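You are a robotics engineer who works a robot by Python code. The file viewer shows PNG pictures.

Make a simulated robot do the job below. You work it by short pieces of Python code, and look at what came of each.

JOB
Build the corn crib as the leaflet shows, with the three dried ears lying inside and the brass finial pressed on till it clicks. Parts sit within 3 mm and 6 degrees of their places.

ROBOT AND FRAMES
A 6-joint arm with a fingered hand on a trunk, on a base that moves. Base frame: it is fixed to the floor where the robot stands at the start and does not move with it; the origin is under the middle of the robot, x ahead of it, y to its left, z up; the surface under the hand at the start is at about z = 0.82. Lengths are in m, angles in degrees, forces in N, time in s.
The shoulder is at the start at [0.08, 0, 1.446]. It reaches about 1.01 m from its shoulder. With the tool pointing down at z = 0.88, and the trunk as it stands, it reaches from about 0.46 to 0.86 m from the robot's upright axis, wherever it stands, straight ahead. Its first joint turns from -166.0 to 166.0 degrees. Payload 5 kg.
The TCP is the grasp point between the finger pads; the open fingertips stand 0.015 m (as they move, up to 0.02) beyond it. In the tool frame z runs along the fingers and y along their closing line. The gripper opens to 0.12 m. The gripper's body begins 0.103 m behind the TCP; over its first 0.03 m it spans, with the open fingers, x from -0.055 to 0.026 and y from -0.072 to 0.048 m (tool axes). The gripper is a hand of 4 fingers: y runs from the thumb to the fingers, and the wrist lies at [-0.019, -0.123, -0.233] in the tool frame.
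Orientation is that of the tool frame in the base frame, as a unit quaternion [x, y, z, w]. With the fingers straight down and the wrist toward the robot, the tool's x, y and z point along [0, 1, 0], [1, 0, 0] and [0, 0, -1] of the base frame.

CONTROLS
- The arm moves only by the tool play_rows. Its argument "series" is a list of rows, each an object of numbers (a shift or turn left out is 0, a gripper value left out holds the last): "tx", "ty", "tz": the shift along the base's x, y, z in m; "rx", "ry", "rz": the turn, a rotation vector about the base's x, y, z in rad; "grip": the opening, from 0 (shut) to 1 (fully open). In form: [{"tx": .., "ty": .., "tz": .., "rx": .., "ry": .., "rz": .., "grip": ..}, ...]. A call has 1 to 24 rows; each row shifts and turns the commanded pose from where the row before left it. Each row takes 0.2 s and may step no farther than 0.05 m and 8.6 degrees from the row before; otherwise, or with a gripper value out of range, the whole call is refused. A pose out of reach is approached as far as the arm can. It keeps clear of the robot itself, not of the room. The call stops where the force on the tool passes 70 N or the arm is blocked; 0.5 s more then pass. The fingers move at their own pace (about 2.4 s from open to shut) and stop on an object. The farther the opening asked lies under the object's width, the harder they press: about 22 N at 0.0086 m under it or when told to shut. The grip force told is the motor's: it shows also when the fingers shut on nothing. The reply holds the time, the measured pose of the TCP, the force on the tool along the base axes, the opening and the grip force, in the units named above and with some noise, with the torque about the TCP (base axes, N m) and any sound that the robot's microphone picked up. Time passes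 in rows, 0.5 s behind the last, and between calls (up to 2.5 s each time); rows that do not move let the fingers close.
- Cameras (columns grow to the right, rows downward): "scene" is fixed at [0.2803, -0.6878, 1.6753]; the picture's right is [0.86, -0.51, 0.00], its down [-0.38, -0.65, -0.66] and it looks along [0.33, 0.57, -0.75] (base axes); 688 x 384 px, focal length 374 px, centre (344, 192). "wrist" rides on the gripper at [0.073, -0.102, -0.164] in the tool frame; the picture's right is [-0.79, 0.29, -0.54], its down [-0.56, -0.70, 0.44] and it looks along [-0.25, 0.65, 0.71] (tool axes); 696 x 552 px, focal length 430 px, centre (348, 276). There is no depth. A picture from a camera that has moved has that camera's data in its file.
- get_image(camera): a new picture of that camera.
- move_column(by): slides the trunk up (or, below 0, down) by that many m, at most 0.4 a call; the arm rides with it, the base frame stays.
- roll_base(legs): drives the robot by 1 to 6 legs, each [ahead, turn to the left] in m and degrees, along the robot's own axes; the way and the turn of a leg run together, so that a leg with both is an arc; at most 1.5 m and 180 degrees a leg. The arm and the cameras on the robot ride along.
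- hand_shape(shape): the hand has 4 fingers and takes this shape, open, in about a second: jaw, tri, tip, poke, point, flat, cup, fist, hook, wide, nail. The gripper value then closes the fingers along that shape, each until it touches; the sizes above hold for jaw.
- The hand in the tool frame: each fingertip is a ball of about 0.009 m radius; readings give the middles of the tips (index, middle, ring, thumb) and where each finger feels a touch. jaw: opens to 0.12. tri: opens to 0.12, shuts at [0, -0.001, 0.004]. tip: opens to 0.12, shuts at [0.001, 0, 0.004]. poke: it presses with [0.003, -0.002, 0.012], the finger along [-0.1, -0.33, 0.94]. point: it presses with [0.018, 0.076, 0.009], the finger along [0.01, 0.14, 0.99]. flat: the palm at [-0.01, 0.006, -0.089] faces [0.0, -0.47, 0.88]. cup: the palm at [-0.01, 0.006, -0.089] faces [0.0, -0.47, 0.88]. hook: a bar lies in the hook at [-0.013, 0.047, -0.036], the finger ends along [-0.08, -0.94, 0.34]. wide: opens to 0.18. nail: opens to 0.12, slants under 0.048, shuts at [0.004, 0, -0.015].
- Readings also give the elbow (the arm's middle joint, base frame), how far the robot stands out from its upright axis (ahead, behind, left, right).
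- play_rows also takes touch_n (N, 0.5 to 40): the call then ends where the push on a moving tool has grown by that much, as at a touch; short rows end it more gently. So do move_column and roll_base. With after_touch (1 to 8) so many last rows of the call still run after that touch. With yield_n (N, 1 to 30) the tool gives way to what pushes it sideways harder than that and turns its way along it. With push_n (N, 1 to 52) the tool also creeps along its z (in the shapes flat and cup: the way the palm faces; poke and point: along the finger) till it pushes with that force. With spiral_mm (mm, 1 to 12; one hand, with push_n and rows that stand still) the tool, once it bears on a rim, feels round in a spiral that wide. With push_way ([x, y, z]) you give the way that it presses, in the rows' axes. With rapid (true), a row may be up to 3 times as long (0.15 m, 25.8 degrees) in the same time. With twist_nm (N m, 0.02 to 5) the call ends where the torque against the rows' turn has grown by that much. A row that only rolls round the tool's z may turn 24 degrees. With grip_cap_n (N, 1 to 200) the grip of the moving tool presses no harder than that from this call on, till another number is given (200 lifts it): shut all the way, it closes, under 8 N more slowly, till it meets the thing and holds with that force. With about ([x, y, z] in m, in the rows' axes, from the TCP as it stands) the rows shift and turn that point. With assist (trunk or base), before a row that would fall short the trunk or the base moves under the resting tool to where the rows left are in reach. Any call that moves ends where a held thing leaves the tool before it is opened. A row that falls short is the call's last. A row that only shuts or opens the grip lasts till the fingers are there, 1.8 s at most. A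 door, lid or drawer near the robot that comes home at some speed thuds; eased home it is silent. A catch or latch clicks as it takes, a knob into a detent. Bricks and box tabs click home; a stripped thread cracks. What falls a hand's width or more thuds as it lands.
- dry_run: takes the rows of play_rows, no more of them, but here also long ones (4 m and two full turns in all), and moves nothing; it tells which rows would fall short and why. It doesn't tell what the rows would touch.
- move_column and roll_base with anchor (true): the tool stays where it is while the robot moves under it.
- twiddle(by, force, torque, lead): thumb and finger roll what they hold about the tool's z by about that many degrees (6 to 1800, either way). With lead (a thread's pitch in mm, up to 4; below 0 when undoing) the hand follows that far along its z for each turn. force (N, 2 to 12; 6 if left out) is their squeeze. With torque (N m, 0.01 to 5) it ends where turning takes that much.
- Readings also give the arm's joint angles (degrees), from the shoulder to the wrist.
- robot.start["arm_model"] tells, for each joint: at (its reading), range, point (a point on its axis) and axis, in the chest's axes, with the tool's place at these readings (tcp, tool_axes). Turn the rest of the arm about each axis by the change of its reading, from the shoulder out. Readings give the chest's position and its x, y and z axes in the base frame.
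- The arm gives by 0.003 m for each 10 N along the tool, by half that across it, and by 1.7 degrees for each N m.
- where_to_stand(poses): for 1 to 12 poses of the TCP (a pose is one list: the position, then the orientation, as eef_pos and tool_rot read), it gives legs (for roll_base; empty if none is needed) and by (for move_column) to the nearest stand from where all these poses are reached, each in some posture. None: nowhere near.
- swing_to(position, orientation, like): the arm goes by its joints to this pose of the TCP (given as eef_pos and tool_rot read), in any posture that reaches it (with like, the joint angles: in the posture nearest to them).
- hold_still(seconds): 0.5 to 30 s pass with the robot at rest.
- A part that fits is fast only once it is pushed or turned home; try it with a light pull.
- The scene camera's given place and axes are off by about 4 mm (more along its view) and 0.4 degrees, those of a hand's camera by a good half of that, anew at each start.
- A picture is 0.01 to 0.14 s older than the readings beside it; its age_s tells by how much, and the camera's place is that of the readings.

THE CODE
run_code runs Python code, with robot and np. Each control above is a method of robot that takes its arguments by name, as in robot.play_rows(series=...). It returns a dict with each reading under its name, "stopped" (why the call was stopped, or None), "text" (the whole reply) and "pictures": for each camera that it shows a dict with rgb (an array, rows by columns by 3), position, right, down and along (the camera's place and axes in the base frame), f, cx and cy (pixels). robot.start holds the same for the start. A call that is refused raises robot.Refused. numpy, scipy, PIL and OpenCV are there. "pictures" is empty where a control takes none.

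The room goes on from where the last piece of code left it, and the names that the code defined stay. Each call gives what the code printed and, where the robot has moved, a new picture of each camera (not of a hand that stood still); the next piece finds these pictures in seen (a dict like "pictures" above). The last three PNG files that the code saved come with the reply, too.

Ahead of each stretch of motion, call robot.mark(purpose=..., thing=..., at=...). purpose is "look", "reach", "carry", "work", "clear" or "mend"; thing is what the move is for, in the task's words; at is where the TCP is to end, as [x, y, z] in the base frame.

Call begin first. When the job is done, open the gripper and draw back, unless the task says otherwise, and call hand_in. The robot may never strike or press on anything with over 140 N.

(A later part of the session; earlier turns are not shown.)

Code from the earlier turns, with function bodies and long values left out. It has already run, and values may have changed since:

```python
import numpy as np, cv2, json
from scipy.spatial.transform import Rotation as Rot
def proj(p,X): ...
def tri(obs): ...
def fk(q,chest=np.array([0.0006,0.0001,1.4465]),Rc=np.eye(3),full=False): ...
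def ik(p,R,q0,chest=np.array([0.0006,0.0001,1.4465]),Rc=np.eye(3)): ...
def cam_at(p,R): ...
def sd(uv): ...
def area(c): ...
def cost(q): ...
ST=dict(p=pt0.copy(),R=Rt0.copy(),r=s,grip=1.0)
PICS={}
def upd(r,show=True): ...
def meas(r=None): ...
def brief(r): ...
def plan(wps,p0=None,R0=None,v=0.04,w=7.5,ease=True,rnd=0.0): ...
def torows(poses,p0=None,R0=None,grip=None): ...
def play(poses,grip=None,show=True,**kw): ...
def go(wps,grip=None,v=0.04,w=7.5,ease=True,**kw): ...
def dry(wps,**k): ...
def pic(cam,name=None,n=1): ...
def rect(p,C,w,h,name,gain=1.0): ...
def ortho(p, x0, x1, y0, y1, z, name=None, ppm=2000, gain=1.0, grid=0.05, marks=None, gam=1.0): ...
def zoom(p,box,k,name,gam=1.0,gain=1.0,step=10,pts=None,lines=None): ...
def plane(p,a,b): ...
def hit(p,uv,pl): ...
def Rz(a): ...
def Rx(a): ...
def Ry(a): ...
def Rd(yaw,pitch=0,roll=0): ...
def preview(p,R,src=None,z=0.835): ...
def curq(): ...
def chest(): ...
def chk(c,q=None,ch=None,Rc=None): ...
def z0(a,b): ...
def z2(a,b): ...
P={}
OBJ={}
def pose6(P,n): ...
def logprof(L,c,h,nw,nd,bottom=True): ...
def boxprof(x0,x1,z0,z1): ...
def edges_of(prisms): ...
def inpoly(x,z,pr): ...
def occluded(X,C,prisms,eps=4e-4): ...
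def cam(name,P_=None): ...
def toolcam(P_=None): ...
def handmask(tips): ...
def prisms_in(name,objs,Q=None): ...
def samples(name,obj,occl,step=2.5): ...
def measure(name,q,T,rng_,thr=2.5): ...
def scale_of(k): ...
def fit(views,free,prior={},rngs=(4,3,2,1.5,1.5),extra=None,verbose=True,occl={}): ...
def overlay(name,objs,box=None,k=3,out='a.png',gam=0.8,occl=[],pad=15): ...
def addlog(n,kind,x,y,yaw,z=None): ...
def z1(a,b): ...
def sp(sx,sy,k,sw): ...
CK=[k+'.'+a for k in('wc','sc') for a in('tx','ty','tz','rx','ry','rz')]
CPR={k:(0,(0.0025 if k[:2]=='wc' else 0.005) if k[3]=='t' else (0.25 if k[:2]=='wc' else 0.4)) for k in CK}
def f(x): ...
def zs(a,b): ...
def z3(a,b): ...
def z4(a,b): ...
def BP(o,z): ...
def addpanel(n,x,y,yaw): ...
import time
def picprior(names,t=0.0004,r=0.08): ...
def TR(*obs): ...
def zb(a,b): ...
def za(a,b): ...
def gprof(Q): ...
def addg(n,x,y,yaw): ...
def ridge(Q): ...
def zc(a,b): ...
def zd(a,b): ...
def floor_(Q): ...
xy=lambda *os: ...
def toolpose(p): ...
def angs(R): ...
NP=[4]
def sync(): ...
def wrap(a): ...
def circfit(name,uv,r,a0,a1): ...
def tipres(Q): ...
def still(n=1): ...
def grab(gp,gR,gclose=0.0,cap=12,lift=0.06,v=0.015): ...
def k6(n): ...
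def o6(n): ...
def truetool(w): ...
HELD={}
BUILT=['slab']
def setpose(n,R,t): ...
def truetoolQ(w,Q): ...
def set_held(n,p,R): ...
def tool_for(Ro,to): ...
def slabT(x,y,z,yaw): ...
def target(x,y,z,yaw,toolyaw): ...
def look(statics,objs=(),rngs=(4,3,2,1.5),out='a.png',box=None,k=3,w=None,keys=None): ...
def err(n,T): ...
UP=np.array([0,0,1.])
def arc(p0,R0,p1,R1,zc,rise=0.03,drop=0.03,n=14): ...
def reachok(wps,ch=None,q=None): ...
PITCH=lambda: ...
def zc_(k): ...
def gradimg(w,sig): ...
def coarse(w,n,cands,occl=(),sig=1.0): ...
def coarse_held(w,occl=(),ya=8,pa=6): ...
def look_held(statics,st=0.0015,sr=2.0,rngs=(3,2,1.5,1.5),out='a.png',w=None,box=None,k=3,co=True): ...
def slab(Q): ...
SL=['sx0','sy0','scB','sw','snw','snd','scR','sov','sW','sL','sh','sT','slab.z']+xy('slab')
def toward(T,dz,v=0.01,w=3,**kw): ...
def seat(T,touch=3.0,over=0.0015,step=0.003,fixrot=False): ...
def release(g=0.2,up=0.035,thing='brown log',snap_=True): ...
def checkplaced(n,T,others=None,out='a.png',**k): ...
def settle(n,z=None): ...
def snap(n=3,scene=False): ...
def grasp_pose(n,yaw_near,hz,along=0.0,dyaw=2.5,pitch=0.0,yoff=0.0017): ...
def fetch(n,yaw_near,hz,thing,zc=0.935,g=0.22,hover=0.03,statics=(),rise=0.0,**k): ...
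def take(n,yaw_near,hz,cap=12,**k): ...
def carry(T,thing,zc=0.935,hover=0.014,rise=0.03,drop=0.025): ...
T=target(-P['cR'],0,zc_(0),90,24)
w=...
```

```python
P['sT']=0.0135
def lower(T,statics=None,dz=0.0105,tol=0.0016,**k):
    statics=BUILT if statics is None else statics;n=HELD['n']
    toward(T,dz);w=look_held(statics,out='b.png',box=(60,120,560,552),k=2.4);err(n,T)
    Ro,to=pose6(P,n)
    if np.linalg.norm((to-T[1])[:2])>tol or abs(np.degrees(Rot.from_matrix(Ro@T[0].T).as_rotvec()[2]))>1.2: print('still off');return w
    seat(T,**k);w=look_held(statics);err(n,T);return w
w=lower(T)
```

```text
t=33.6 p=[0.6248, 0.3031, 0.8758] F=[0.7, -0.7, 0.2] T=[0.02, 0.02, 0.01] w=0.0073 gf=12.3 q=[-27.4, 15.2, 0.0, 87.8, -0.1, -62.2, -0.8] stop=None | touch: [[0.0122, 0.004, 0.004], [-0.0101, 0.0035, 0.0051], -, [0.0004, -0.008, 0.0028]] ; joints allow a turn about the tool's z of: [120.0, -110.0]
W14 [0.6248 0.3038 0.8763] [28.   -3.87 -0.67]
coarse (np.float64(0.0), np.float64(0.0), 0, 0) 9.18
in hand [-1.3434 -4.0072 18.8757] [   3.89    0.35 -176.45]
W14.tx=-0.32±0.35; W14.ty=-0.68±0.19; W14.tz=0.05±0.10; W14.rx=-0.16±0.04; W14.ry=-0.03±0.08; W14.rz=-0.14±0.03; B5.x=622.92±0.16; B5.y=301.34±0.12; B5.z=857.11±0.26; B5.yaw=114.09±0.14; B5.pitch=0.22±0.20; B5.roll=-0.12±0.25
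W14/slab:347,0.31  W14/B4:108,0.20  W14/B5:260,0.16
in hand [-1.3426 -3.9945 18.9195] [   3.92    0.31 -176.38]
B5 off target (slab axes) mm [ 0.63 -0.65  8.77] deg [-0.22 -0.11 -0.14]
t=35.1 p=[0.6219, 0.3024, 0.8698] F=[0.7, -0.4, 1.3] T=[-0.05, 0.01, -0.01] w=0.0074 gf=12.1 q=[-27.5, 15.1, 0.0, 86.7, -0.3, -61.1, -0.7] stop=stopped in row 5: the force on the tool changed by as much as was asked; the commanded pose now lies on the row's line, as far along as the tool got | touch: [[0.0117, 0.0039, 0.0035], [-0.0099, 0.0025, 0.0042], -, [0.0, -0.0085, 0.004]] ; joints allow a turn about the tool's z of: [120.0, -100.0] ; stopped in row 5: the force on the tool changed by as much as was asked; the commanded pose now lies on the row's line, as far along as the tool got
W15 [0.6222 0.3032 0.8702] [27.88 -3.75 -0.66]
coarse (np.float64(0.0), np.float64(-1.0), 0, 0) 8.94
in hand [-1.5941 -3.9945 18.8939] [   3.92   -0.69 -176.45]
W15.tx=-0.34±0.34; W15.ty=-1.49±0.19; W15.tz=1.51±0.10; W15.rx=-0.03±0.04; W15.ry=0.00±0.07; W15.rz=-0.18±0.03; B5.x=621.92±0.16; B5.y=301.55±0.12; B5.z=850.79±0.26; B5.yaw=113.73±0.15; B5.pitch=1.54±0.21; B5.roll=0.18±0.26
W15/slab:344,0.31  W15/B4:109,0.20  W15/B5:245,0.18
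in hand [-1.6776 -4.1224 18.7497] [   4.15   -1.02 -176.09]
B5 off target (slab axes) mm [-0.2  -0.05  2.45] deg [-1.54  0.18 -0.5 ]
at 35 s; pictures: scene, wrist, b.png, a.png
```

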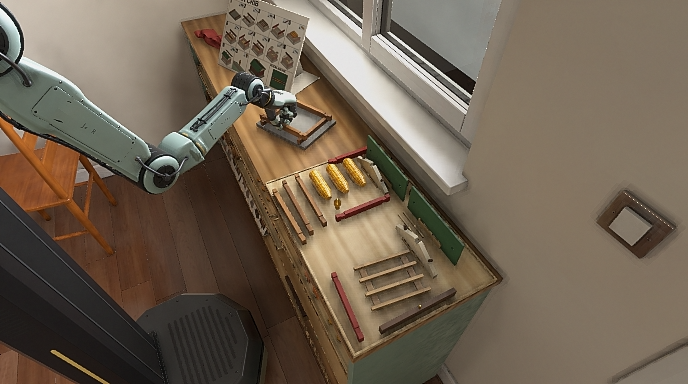

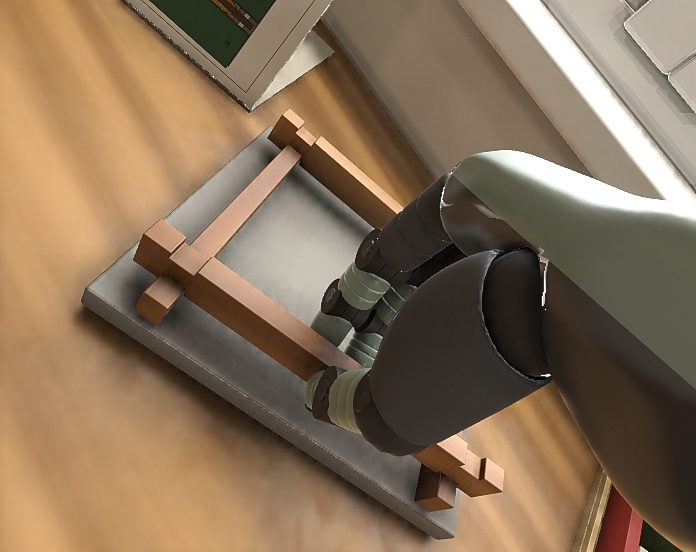

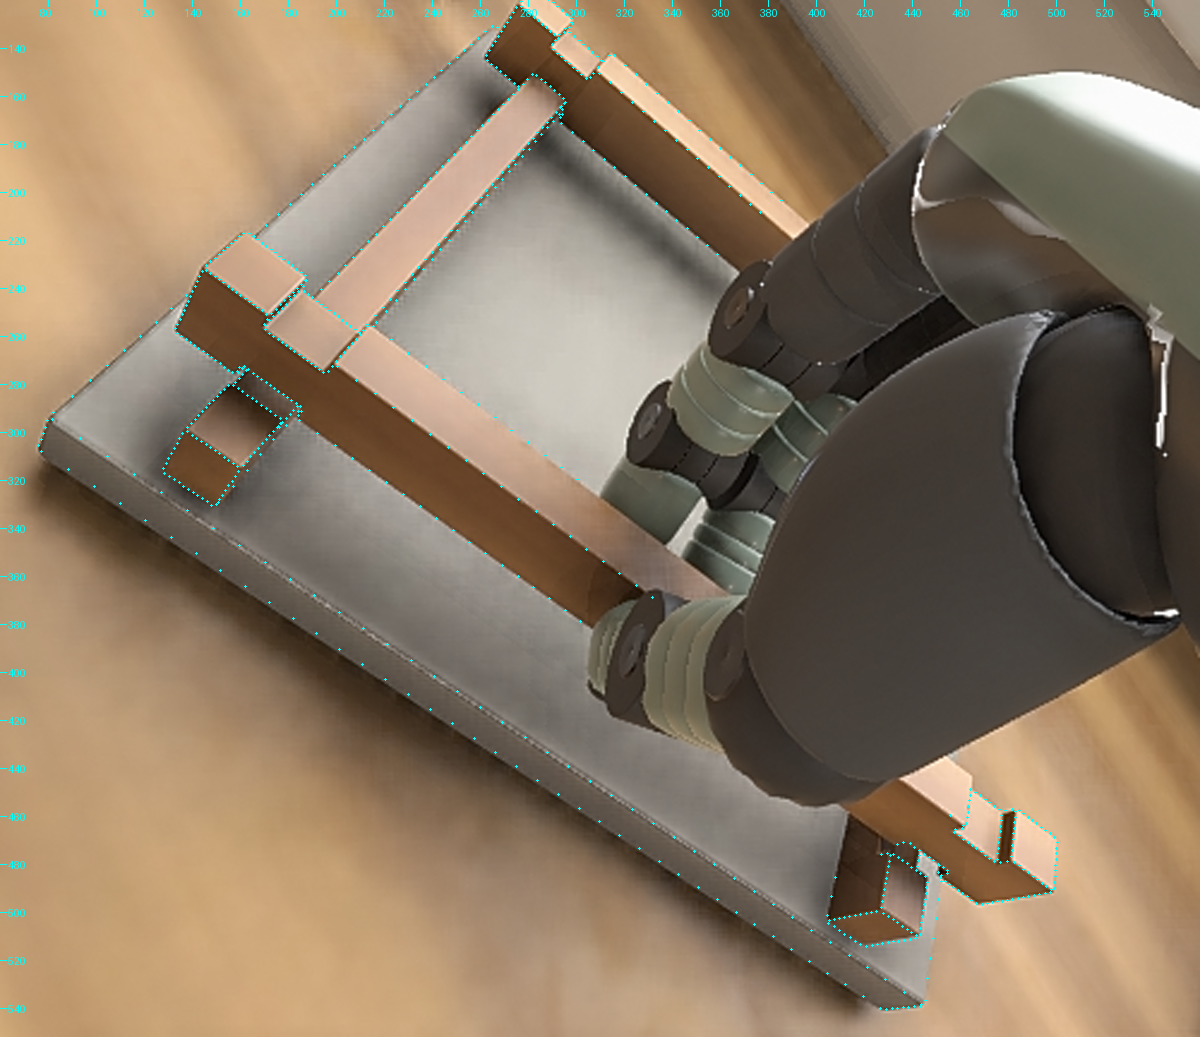

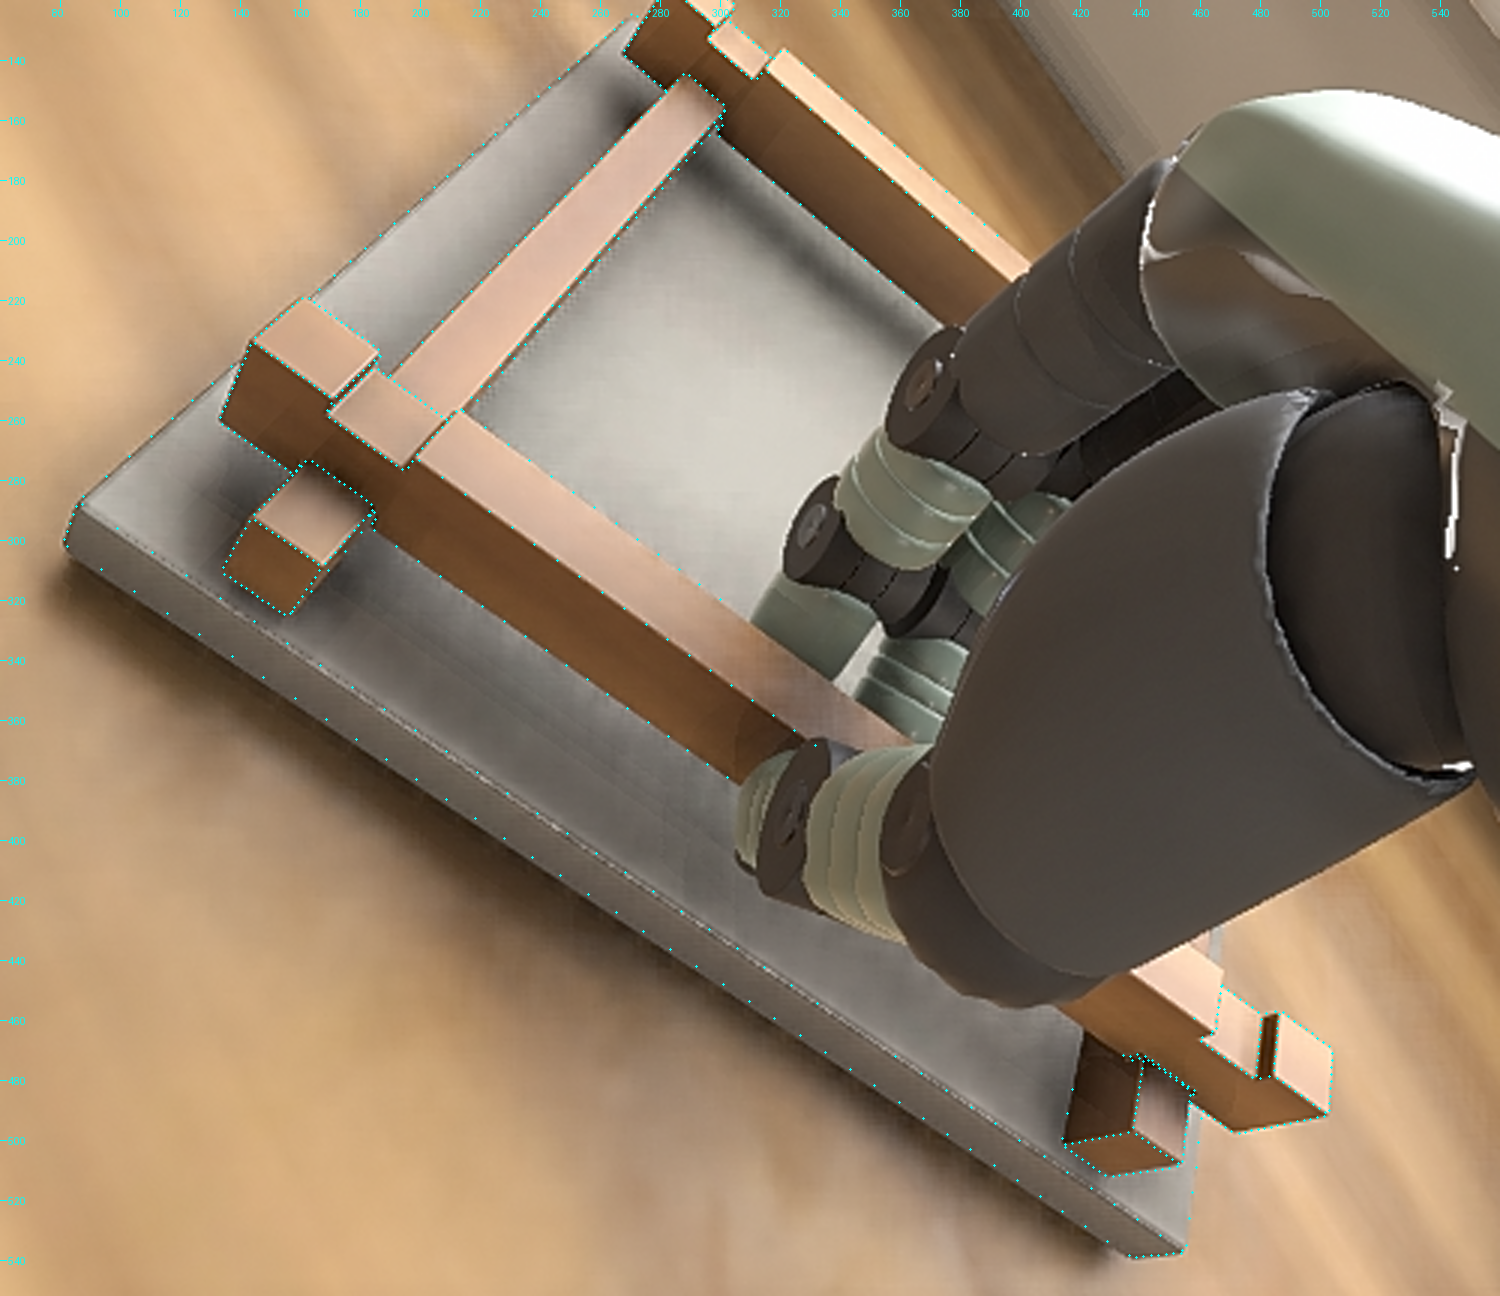

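```python
def nudge(T,gain=1.5,touch=4.0,over=0.0012):
    Ro,to=pose6(P,HELD['n']);a=gain*np.degrees(Rot.from_matrix(T[0]@Ro.T).as_rotvec()[2]);d=T[1]-to;dz=d[2];d=np.r_[d[:2]*gain,0]
    R=Rz(a)@ST['R'];p=to+Rz(a)@(ST['p']-to)+d;n=max(2,int(np.ceil((over-dz)/0.002)))
    return play([(p+UP*0.0003,R)]*2+[(p+UP*(dz-over)*(i+1)/n,R) for i in range(n)],touch_n=touch)
nudge(T,gain=1.7);w=look_held(BUILT);err('B5',T)
```

```text
t=36.2 p=[0.624, 0.3037, 0.8687] F=[0.2, -0.6, 3.3] T=[0.0, 0.04, 0.02] w=0.0074 gf=12.1 q=[-27.2, 15.3, 0.0, 86.0, 0.7, -60.5, -2.1] stop=None | touch: [[0.0118, 0.0046, 0.0047], [-0.0098, 0.0032, 0.0038], -, [-0.0002, -0.0078, 0.0036]] ; joints allow a turn about the tool's z of: [120.0, -100.0]
W16 [0.6242 0.3045 0.8686] [28.76 -3.89 -0.63]
coarse (np.float64(1.0), np.float64(1.0), 0, 0) 8.51
in hand [-1.3565 -4.1467 18.7768] [   5.15   -0.03 -176.02]
W16.tx=-0.53±0.35; W16.ty=-0.88±0.20; W16.tz=1.55±0.10; W16.rx=-0.11±0.04; W16.ry=-0.13±0.08; W16.rz=-0.25±0.03; B5.x=622.87±0.16; B5.y=302.52±0.12; B5.z=848.63±0.26; B5.yaw=114.19±0.14; B5.pitch=0.16±0.21; B5.roll=1.08±0.27
W16/slab:355,0.34  W16/B4:107,0.22  W16/B5:237,0.19
in hand [-1.3459 -4.412  18.563 ] [   4.72    0.28 -175.2 ]
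B5 off target (slab axes) mm [1.07 0.45 0.29] deg [-0.16  1.08 -0.03]
at 36 s; pictures: scene, wrist, a.png
```

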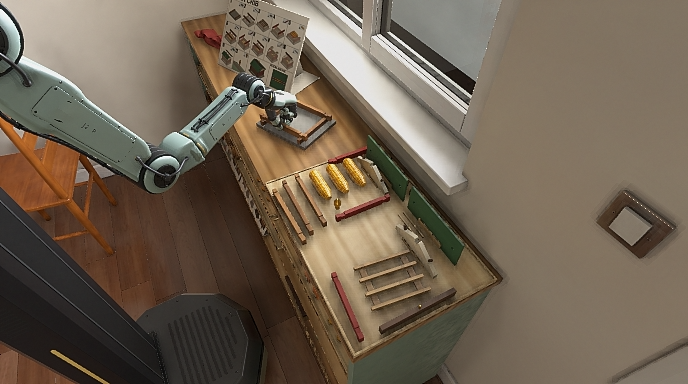

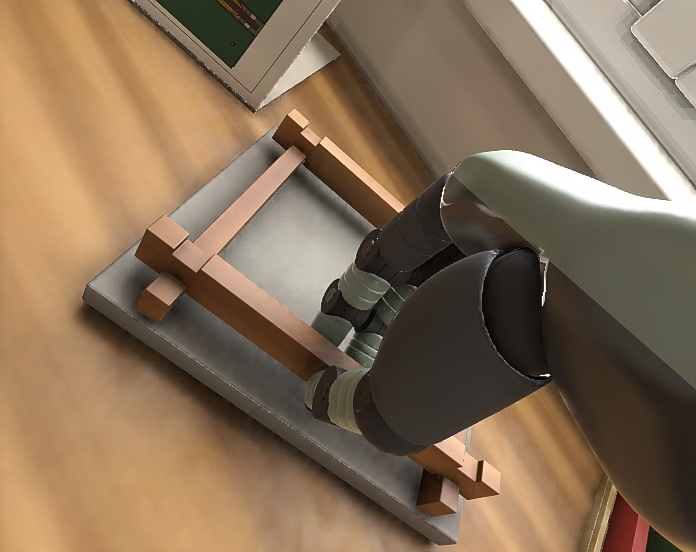

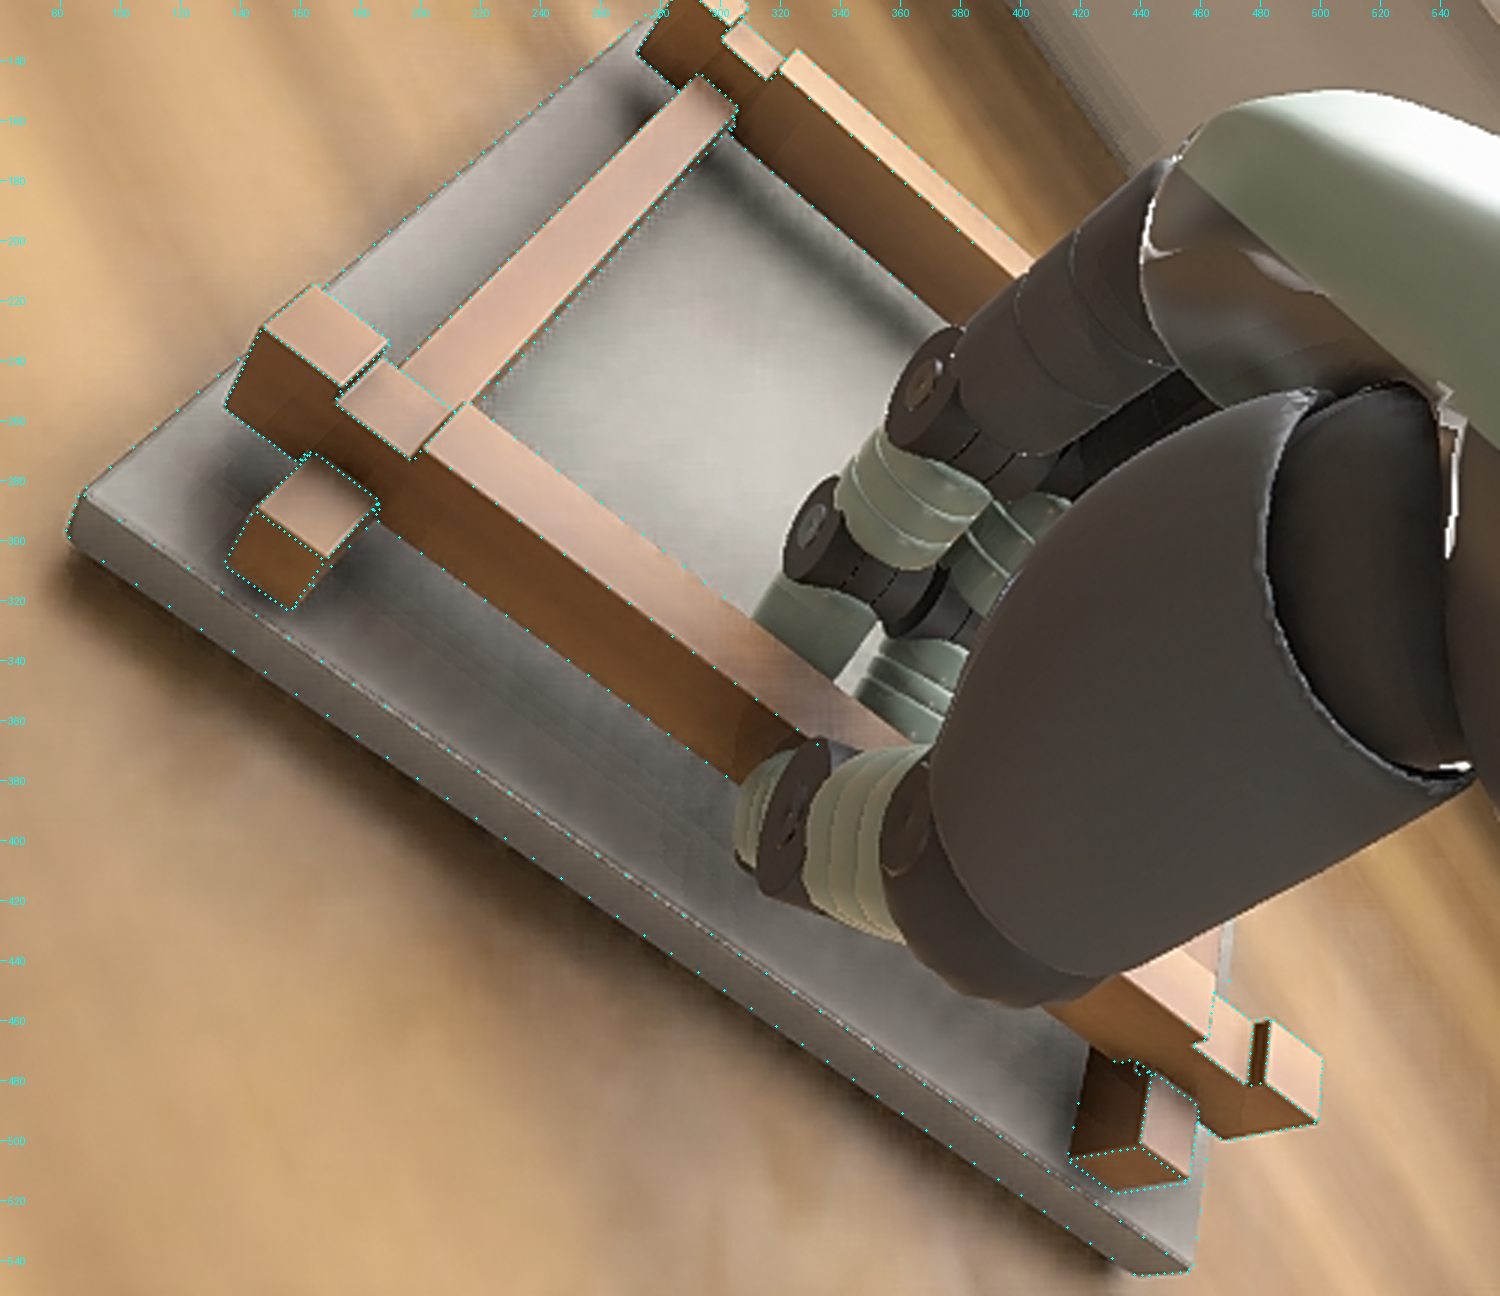

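```python
def centre(T,gain=1.0,lift=0.0007):
    Ro,to=pose6(P,HELD['n']);a=np.degrees(Rot.from_matrix(T[0]@Ro.T).as_rotvec()[2]);d=np.r_[(T[1]-to)[:2]*gain,lift]
    return [(to+Rz(a)@(ST['p']-to)+d,Rz(a)@ST['R'])]*2
def release(g=0.2,up=0.035,thing='brown log',pre=None):
    robot.mark(purpose='clear',thing=thing,at=(ST['p']+UP*up).tolist())
    pre=pre or [];p,R=pre[-1] if pre else (ST['p'].copy(),ST['R'].copy())
    ps=pre+[(p,R)]*2+plan([(p+UP*up,None)],p0=p,R0=R,v=0.02)
    r=play(ps,grip=[None]*len(pre)+[g]+[None]*(len(ps)-len(pre)-1))
    if HELD['n'] not in BUILT: BUILT.append(HELD['n'])
    return r
release(pre=centre(T));w=checkplaced('B5',T)
```

```text
t=39.0 p=[0.6221, 0.301, 0.9019] F=[-1.2, 0.1, -0.1] T=[0.01, 0.04, -0.04] w=0.0249 gf=0.1 q=[-27.2, 15.6, 0.0, 91.5, 0.6, -66.3, -2.0] stop=None | joints allow a turn about the tool's z of: [130.0, -110.0]
W17 [0.622  0.3022 0.9023] [28.76 -3.8  -0.7 ]
W17.tx=-0.59±0.42; W17.ty=-1.57±0.25; W17.tz=1.19±0.12; W17.rx=0.08±0.05; W17.ry=-0.06±0.08; W17.rz=-0.18±0.04; B5.x=621.88±0.17; B5.y=302.44±0.13; B5.z=848.02±0.34; B5.yaw=113.78±0.16; B5.pitch=0.87±0.28; B5.roll=1.13±0.27
W17/slab:348,0.34  W17/B4:104,0.23  W17/B5:214,0.15
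B5 off target (slab axes) mm [ 0.13  0.78 -0.32] deg [-0.87  1.14 -0.45]
at 39 s; pictures: scene, wrist, a.png
```

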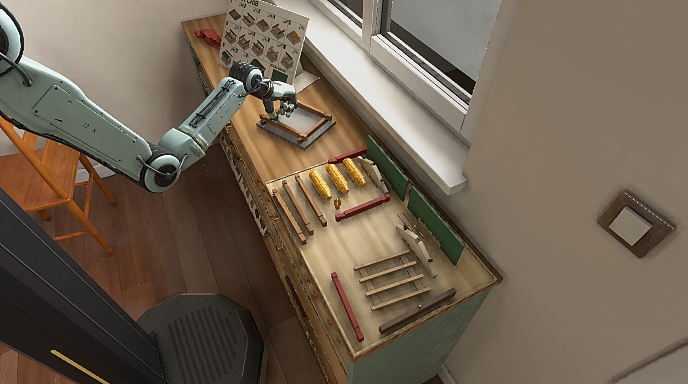

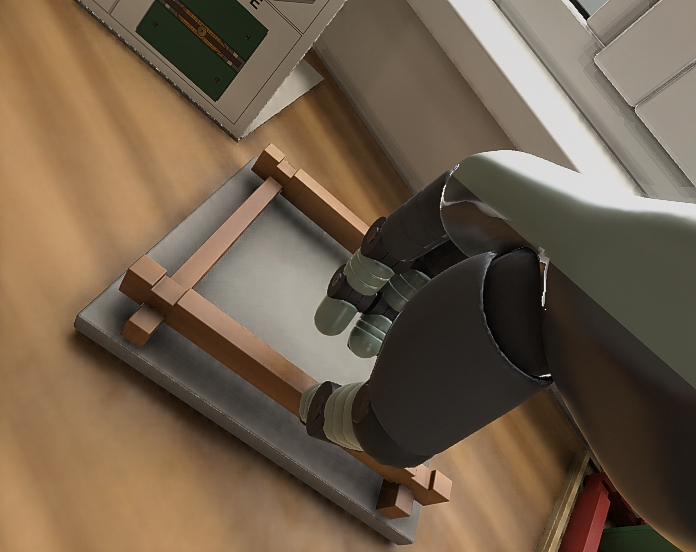

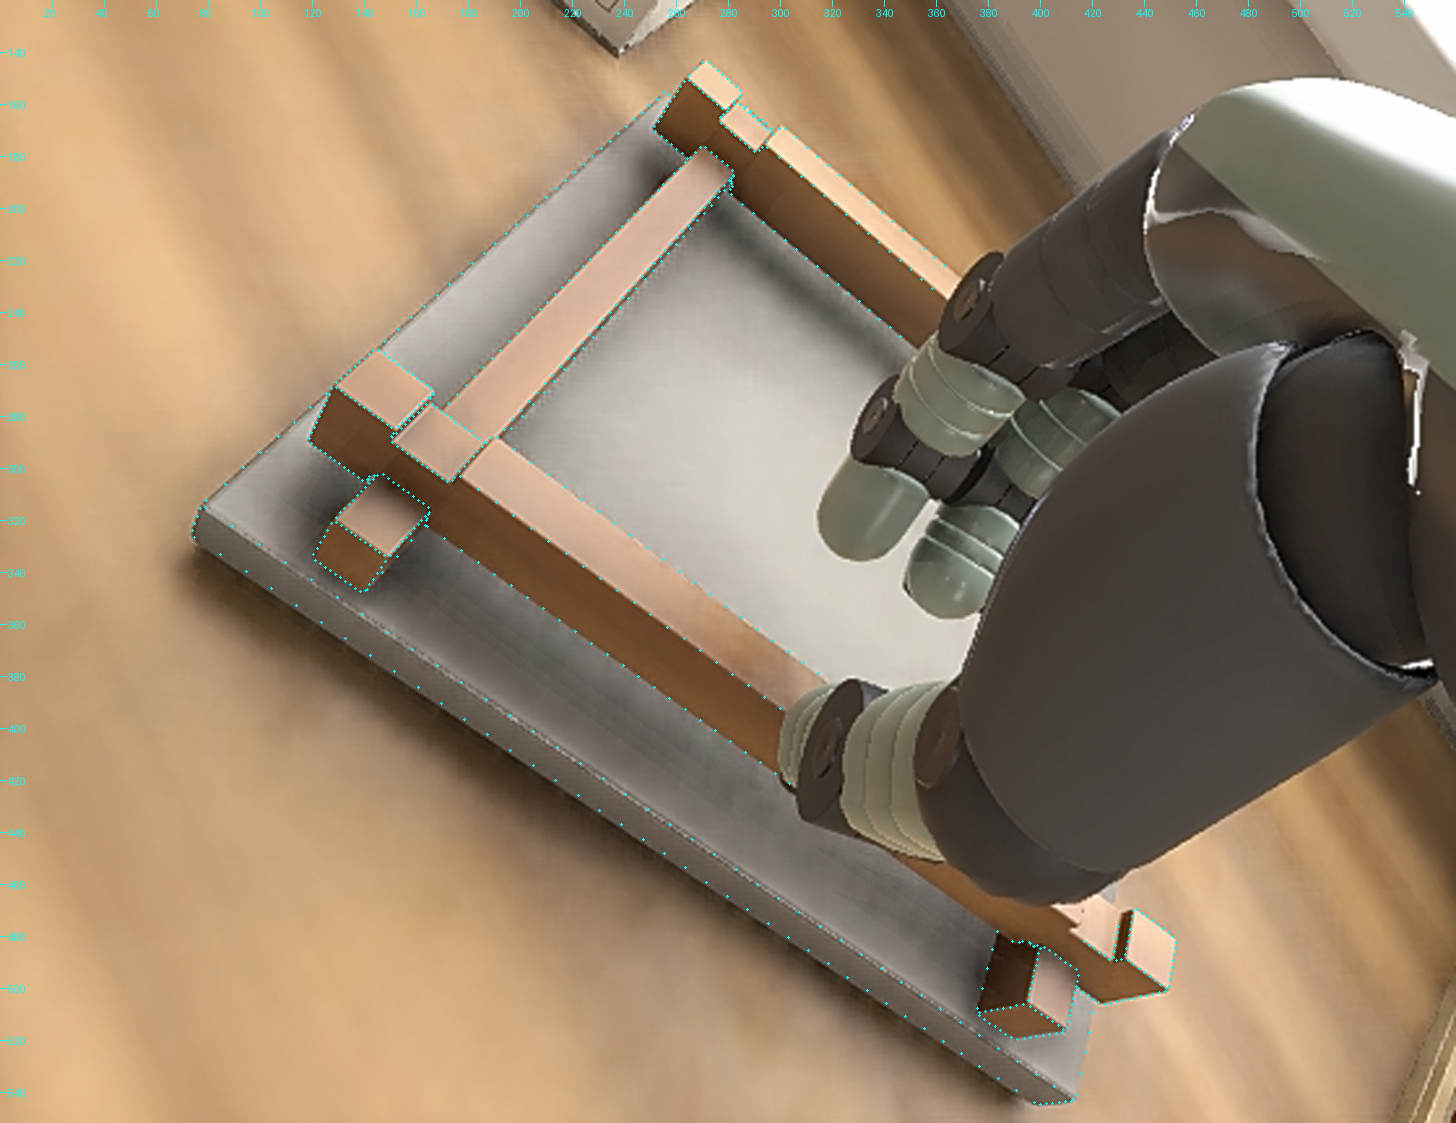

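```python
settle('B5',T[1][2])
for n in('B4','B5'): P[n+'.dz']=0.
def onslab(n,kind,k):
    def f(Q,n=n,kind=kind,k=k):
        R,t=pose6(Q,n);c=Q['cB'] if kind=='B' else Q['cR'];t=np.r_[t[:2],Q['slab.z']+Q['sh']-2*Q['nd']+k*(Q['h']-2*Q['nd'])]
        return [(logprof(2*(c+Q['ov']),c,Q['h'],Q['nw'],Q['nd']),-Q['w']/2,Q['w']/2,R,t)]
    OBJ[n]=f
onslab('B4','B',0);onslab('B5','B',0)
addlog('B4t','B',0.63018,-0.1771,1.74);addlog('B5t','B',0.58687,-0.2337,-9.01)
VW={'S1':['slab','P1','P2','B1','B2','B3','B4t','B5t','R1','R2','R3','G2','FL','RG'],'W0':['slab','P1','P2','R1'],'W2':['slab','B1','B2','B3'],'W3':['P1','P2','B1','B2','B6','R1','R3','R4','G1'],'W4':['P1','P2','B1','B2','B3','B4t','B5t','R1','G2','FL'],'W5':['P2','B4t','B5t','R1','G2','FL'],'W11':['B5t','G2','FL','RG'],'W12':['G2','FL','RG'],'W10':['slab','B4'],'W13':['slab','B4'],'W17':['slab','B4','B5']}
addlog('h13','B',0.62267,0.30286,113.72,0.86332)
PP=picprior([v for v in VW if v[0]=='W'],0.0006,0.1)
FLD=['fL','fp','fw','fh','fb','fc','fcw','fcL'];GD=['gL','gE','g.ang','gw','gnw','gnz','rh','rL']
t0=time.time()
fit(VW,['tray','cB','cR','ov','nw','nd','h','w','pL','pH','pT']+SL+FLD+GD+xy('B1','B2','B3','B4t','B5t','B4','B5','B6','R1','R2','R3','R4','P1','P2','G1','G2','FL','RG')+CK+list(PP),{**CPR,**PP,'sT':(0.0135,0.0005)},rngs=(2,1.5),extra=tipres,occl={'W13':['h13']})
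print(time.time()-t0)
Rs,ts=pose6(P,'slab')
for n in('B4','B5'): print(n,(pose6(P,n)[1]-ts)@Rs*1000,P[n+'.yaw']-P['slab.yaw'])
overlay('W12',['FL','RG'],box=(150,20,480,330),k=4.5)
```

```text
tray=828.33±0.95; cB=85.02±0.11; cR=68.04±0.10; ov=19.86±0.05; nw=13.45±0.06; nd=3.93±0.05; h=21.37±0.07; w=11.78±0.03; pL=219.68±0.42; pH=91.27±0.16; pT=5.79±0.05; sx0=-0.15±0.09; sy0=0.32±0.08; scB=84.89±0.11; sw=11.49±0.04; snw=13.37±0.15; snd=3.98±0.24; scR=67.94±0.11; sov=19.44±0.10; sW=182.41±0.27; sL=222.21±0.31; sh=18.04±0.13; sT=14.28±0.16; slab.z=838.26±0.94; slab.x=683.64±0.46; slab.y=329.15±0.41; slab.yaw=24.22±0.08; fL=153.69±0.44; fp=38.00±0.07; fw=8.01±0.07; fh=15.19±0.12; fb=5.67±0.13; fc=57.19±0.19; fcw=14.94±0.11; fcL=123.12±0.37; gL=175.86±0.33; gE=13.67±0.14; g.ang=27.89±0.11; gw=11.79±0.04; gnw=16.96±0.22; gnz=47.24±0.24; rh=23.37±0.10; rL=209.40±0.52; B1.x=479.79±0.36; B1.y=-47.44±0.39; B1.yaw=-90.81±0.10; B2.x=514.89±0.34; B2.y=-29.78±0.38; B2.yaw=-93.18±0.09; B3.x=560.16±0.34; B3.y=-23.00±0.38; B3.yaw=-93.31±0.10; B4t.x=630.04±0.45; B4t.y=-177.88±0.49; B4t.yaw=1.79±0.09; B5t.x=586.71±0.51; B5t.y=-234.54±0.52; B5t.yaw=-8.99±0.09; B4.x=746.33±0.55; B4.y=356.73±0.49; B4.yaw=114.30±0.11; B5.x=621.50±0.42; B5.y=301.66±0.36; B5.yaw=114.18±0.09; B6.x=831.40±0.62; B6.y=-252.53±0.85; B6.yaw=-93.25±0.13; R1.x=678.74±0.42; R1.y=-129.58±0.48; R1.yaw=-2.99±0.09; R2.x=485.86±0.74; R2.y=-361.52±0.86; R2.yaw=-98.27±0.26; R3.x=769.70±0.43; R3.y=77.59±0.49; R3.yaw=-2.88±0.11; R4.x=849.79±0.49; R4.y=-30.33±0.63; R4.yaw=-93.06±0.12; P1.x=806.68±0.45; P1.y=-52.54±0.57; P1.yaw=-92.94±0.08; P2.x=793.83±0.63; P2.y=-295.97±0.73; P2.yaw=-92.98±0.09; G1.x=774.66±0.43; G1.y=-28.44±0.60; G1.yaw=-93.04±0.12; G2.x=723.55±0.62; G2.y=-318.77±0.68; G2.yaw=-92.99±0.09; FL.x=618.74±0.68; FL.y=-358.20±0.67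; FL.yaw=-10.36±0.10; RG.x=625.19±0.81; RG.y=-457.50±0.79; RG.yaw=-3.10±0.12; wc.tx=1.11±0.48; wc.ty=1.31±0.44; wc.tz=-1.34±0.79; wc.rx=-0.00±0.05; wc.ry=-0.02±0.05; wc.rz=-0.09±0.07; sc.tx=1.26±2.07; sc.ty=0.74±1.69; sc.tz=-4.01±1.49; sc.rx=0.21±0.08; sc.ry=0.23±0.10; sc.rz=-0.30±0.09; W0.tx=0.67±0.41; W0.ty=0.21±0.44; W0.tz=-0.42±0.35; W0.rx=-0.04±0.06; W0.ry=0.07±0.05; W0.rz=-0.02±0.05; W2.tx=-0.33±0.44; W2.ty=0.45±0.45; W2.tz=0.07±0.37; W2.rx=-0.03±0.06; W2.ry=0.08±0.06; W2.rz=0.04±0.05; W3.tx=-0.19±0.44; W3.ty=-0.08±0.43; W3.tz=0.65±0.37; W3.rx=0.04±0.05; W3.ry=-0.05±0.06; W3.rz=-0.03±0.04; W4.tx=0.85±0.33; W4.ty=-0.17±0.31; W4.tz=-0.47±0.27; W4.rx=-0.12±0.05; W4.ry=-0.06±0.05; W4.rz=-0.02±0.04; W5.tx=-0.09±0.31; W5.ty=-0.69±0.30; W5.tz=-0.45±0.28; W5.rx=0.05±0.05; W5.ry=0.04±0.05; W5.rz=0.07±0.04; W11.tx=-0.33±0.35; W11.ty=-0.03±0.33; W11.tz=0.37±0.31; W11.rx=-0.04±0.05; W11.ry=-0.01±0.06; W11.rz=0.01±0.05; W12.tx=0.02±0.36; W12.ty=0.37±0.33; W12.tz=-0.70±0.34; W12.rx=-0.03±0.05; W12.ry=0.00±0.06; W12.rz=-0.01±0.05; W10.tx=0.71±0.40; W10.ty=1.50±0.41; W10.tz=0.76±0.35; W10.rx=-0.03±0.08; W10.ry=0.03±0.07; W10.rz=-0.05±0.07; W13.tx=-0.88±0.38; W13.ty=-0.77±0.36; W13.tz=0.19±0.30; W13.rx=0.04±0.05; W13.ry=-0.10±0.07; W13.rz=0.00±0.05; W17.tx=-0.58±0.39; W17.ty=-0.71±0.37; W17.tz=-0.06±0.30; W17.rx=0.15±0.05; W17.ry=-0.02±0.07; W17.rz=-0.01±0.05
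S1/slab:178,0.17  S1/P1:84,0.12  S1/P2:109,0.10  S1/B1:81,0.17  S1/B2:81,0.17  S1/B3:80,0.08  S1/B4t:106,0.08  S1/B5t:110,0.09  S1/R1:74,0.05  S1/R2:101,0.11  S1/R3:48,0.14  S1/G2:78,0.20  S1/FL:321,0.20  S1/RG:104,0.10  W0/slab:522,0.22  W0/P1:111,0.09  W0/P2:96,0.24  W0/R1:48,0.18  W2/slab:482,0.19  W2/B1:120,0.10  W2/B2:126,0.12  W2/B3:116,0.13  W3/P1:208,0.15  W3/P2:152,0.29  W3/B1:78,0.22  W3/B2:60,0.15  W3/B6:124,0.18  W3/R1:60,0.12  W3/R3:199,0.09  W3/R4:192,0.15  W3/G1:181,0.20  W4/P1:61,0.19  W4/P2:233,0.19  W4/B1:73,0.14  W4/B2:75,0.18  W4/B3:78,0.21  W4/B4t:161,0.12  W4/B5t:77,0.15  W4/R1:251,0.10  W4/G2:178,0.11  W4/FL:302,0.23  W5/P2:166,0.20  W5/B4t:201,0.14  W5/B5t:149,0.17  W5/R1:317,0.11  W5/G2:210,0.17  W5/FL:296,0.28  W11/B5t:218,0.14  W11/G2:254,0.16  W11/FL:469,0.33  W11/RG:154,0.10  W12/G2:266,0.17  W12/FL:466,0.33  W12/RG:131,0.11  W10/slab:163,0.22  W10/B4:193,0.27  W13/slab:360,0.19  W13/B4:113,0.15  W17/slab:351,0.16  W17/B4:104,0.12  W17/B5:214,0.28
24.410932302474976
B4 [68.4892 -0.5583 10.085 ] 90.07922345078934
B5 [-67.9433   0.4278  10.085 ] 89.95540403561503
at 39 s; pictures: a.png
```

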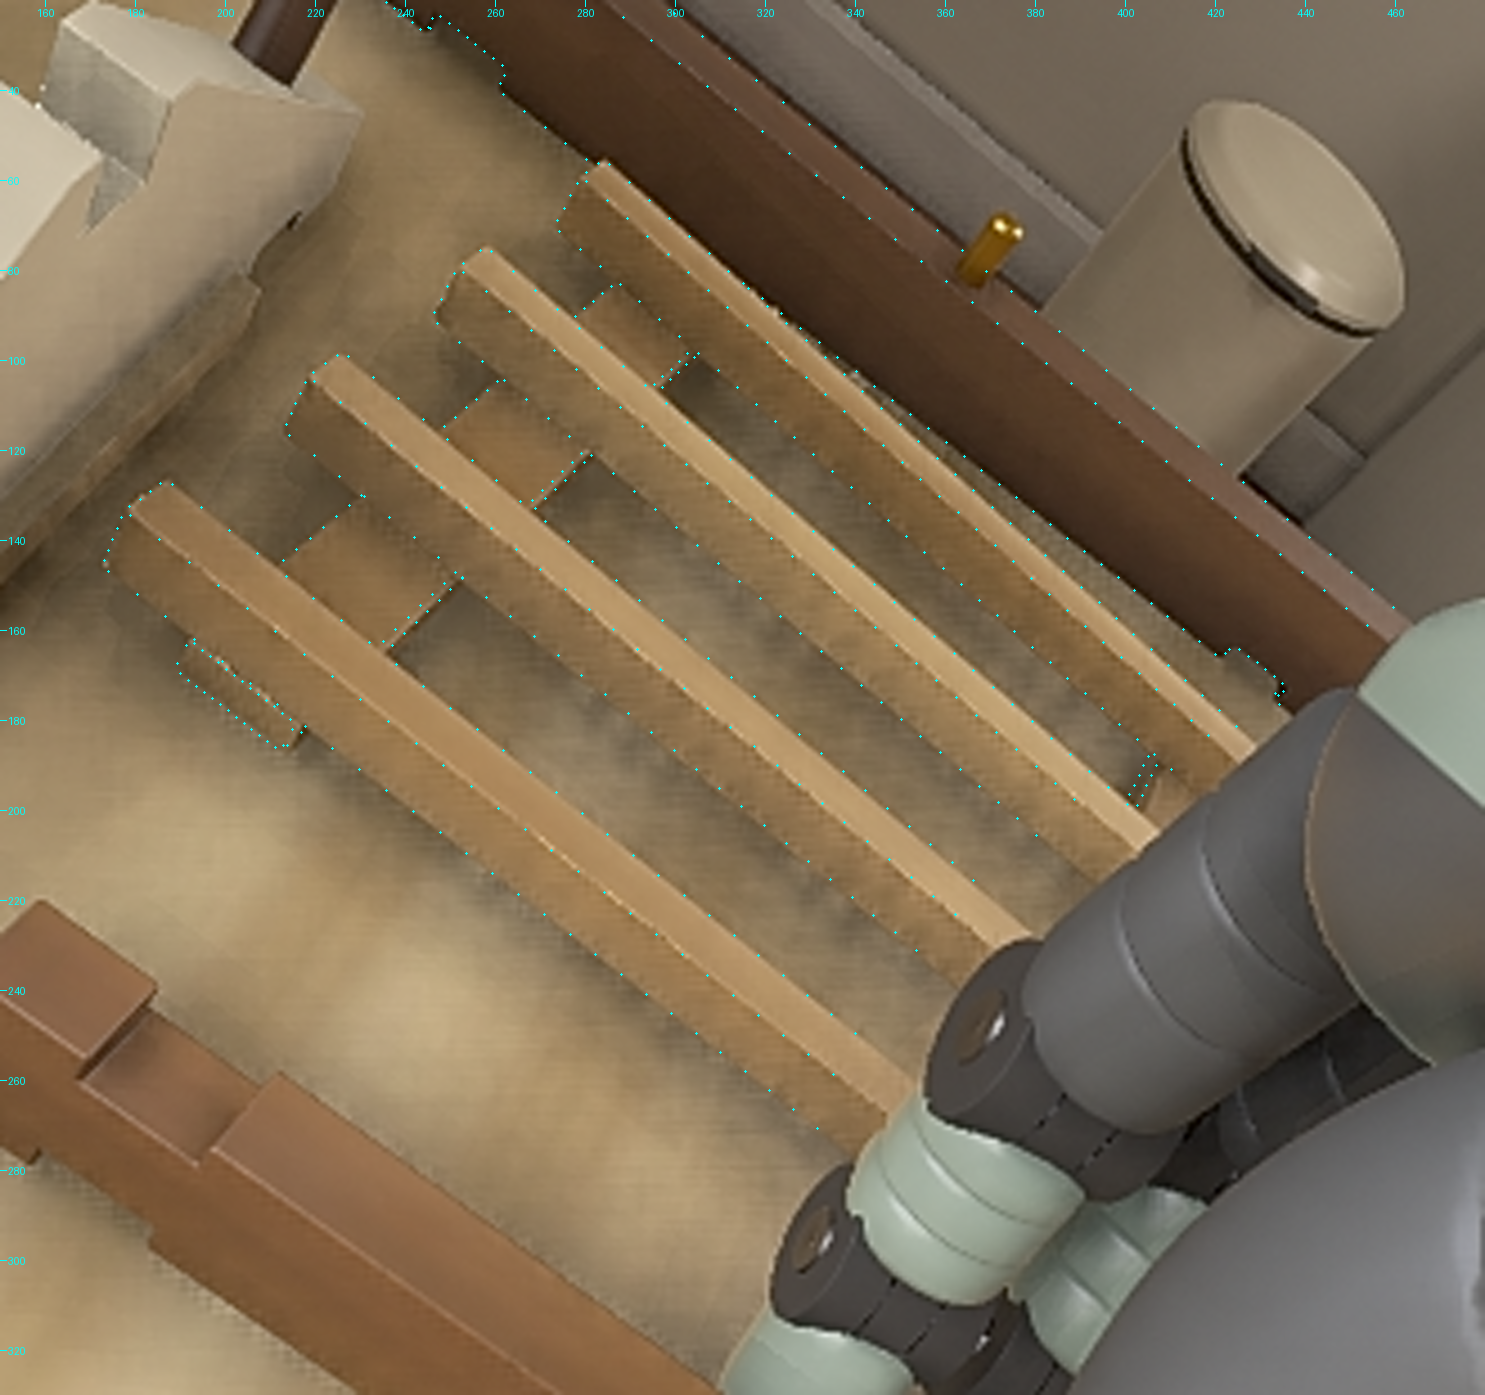

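```python
P['fcL']=0.122
ST['p'],ST['R']=truetool('W17')
w=fetch('FL',-95,0.016,'slatted floor',g=0.47,statics=['G2','RG'],dyaw=1.5,zc=0.925)
print(ST['r']['fingertips'])
```

```text
ik err 0.0 qmin [-27.   7.  57. -36. -91.  -1.] qmax [ 24.  32. 107.  -0. -68.  79.] end [ 24.  32.  57. -36. -80.  79.]
t=43.4 p=[0.6201, -0.362, 0.8735] F=[-0.3, 0.0, -0.6] T=[-0.04, 0.02, -0.02] w=0.054 gf=0.1 q=[23.7, 32.2, 0.0, 61.5, -35.9, -84.4, 75.8] stop=None | joints allow a turn about the tool's z of: [30.0, -140.0]
W18 [ 0.6201 -0.3614  0.8738] [-99.14  -0.13  -0.16]
W18.tx=-0.56±0.28; W18.ty=0.19±0.21; W18.tz=0.31±0.15; W18.rx=0.00±0.05; W18.ry=-0.01±0.06; W18.rz=0.03±0.05; FL.x=618.65±0.07; FL.y=-357.65±0.11; FL.yaw=-10.34±0.06
W18/G2:221,0.22  W18/RG:96,0.10  W18/FL:435,0.44
[[0.0126, 0.0367, 0.0045], [-0.0111, 0.0375, 0.005], [-0.033, -0.0089, -0.0649], [-0.0007, -0.0378, 0.0027]]
at 43 s; pictures: scene, wrist, a.png
```

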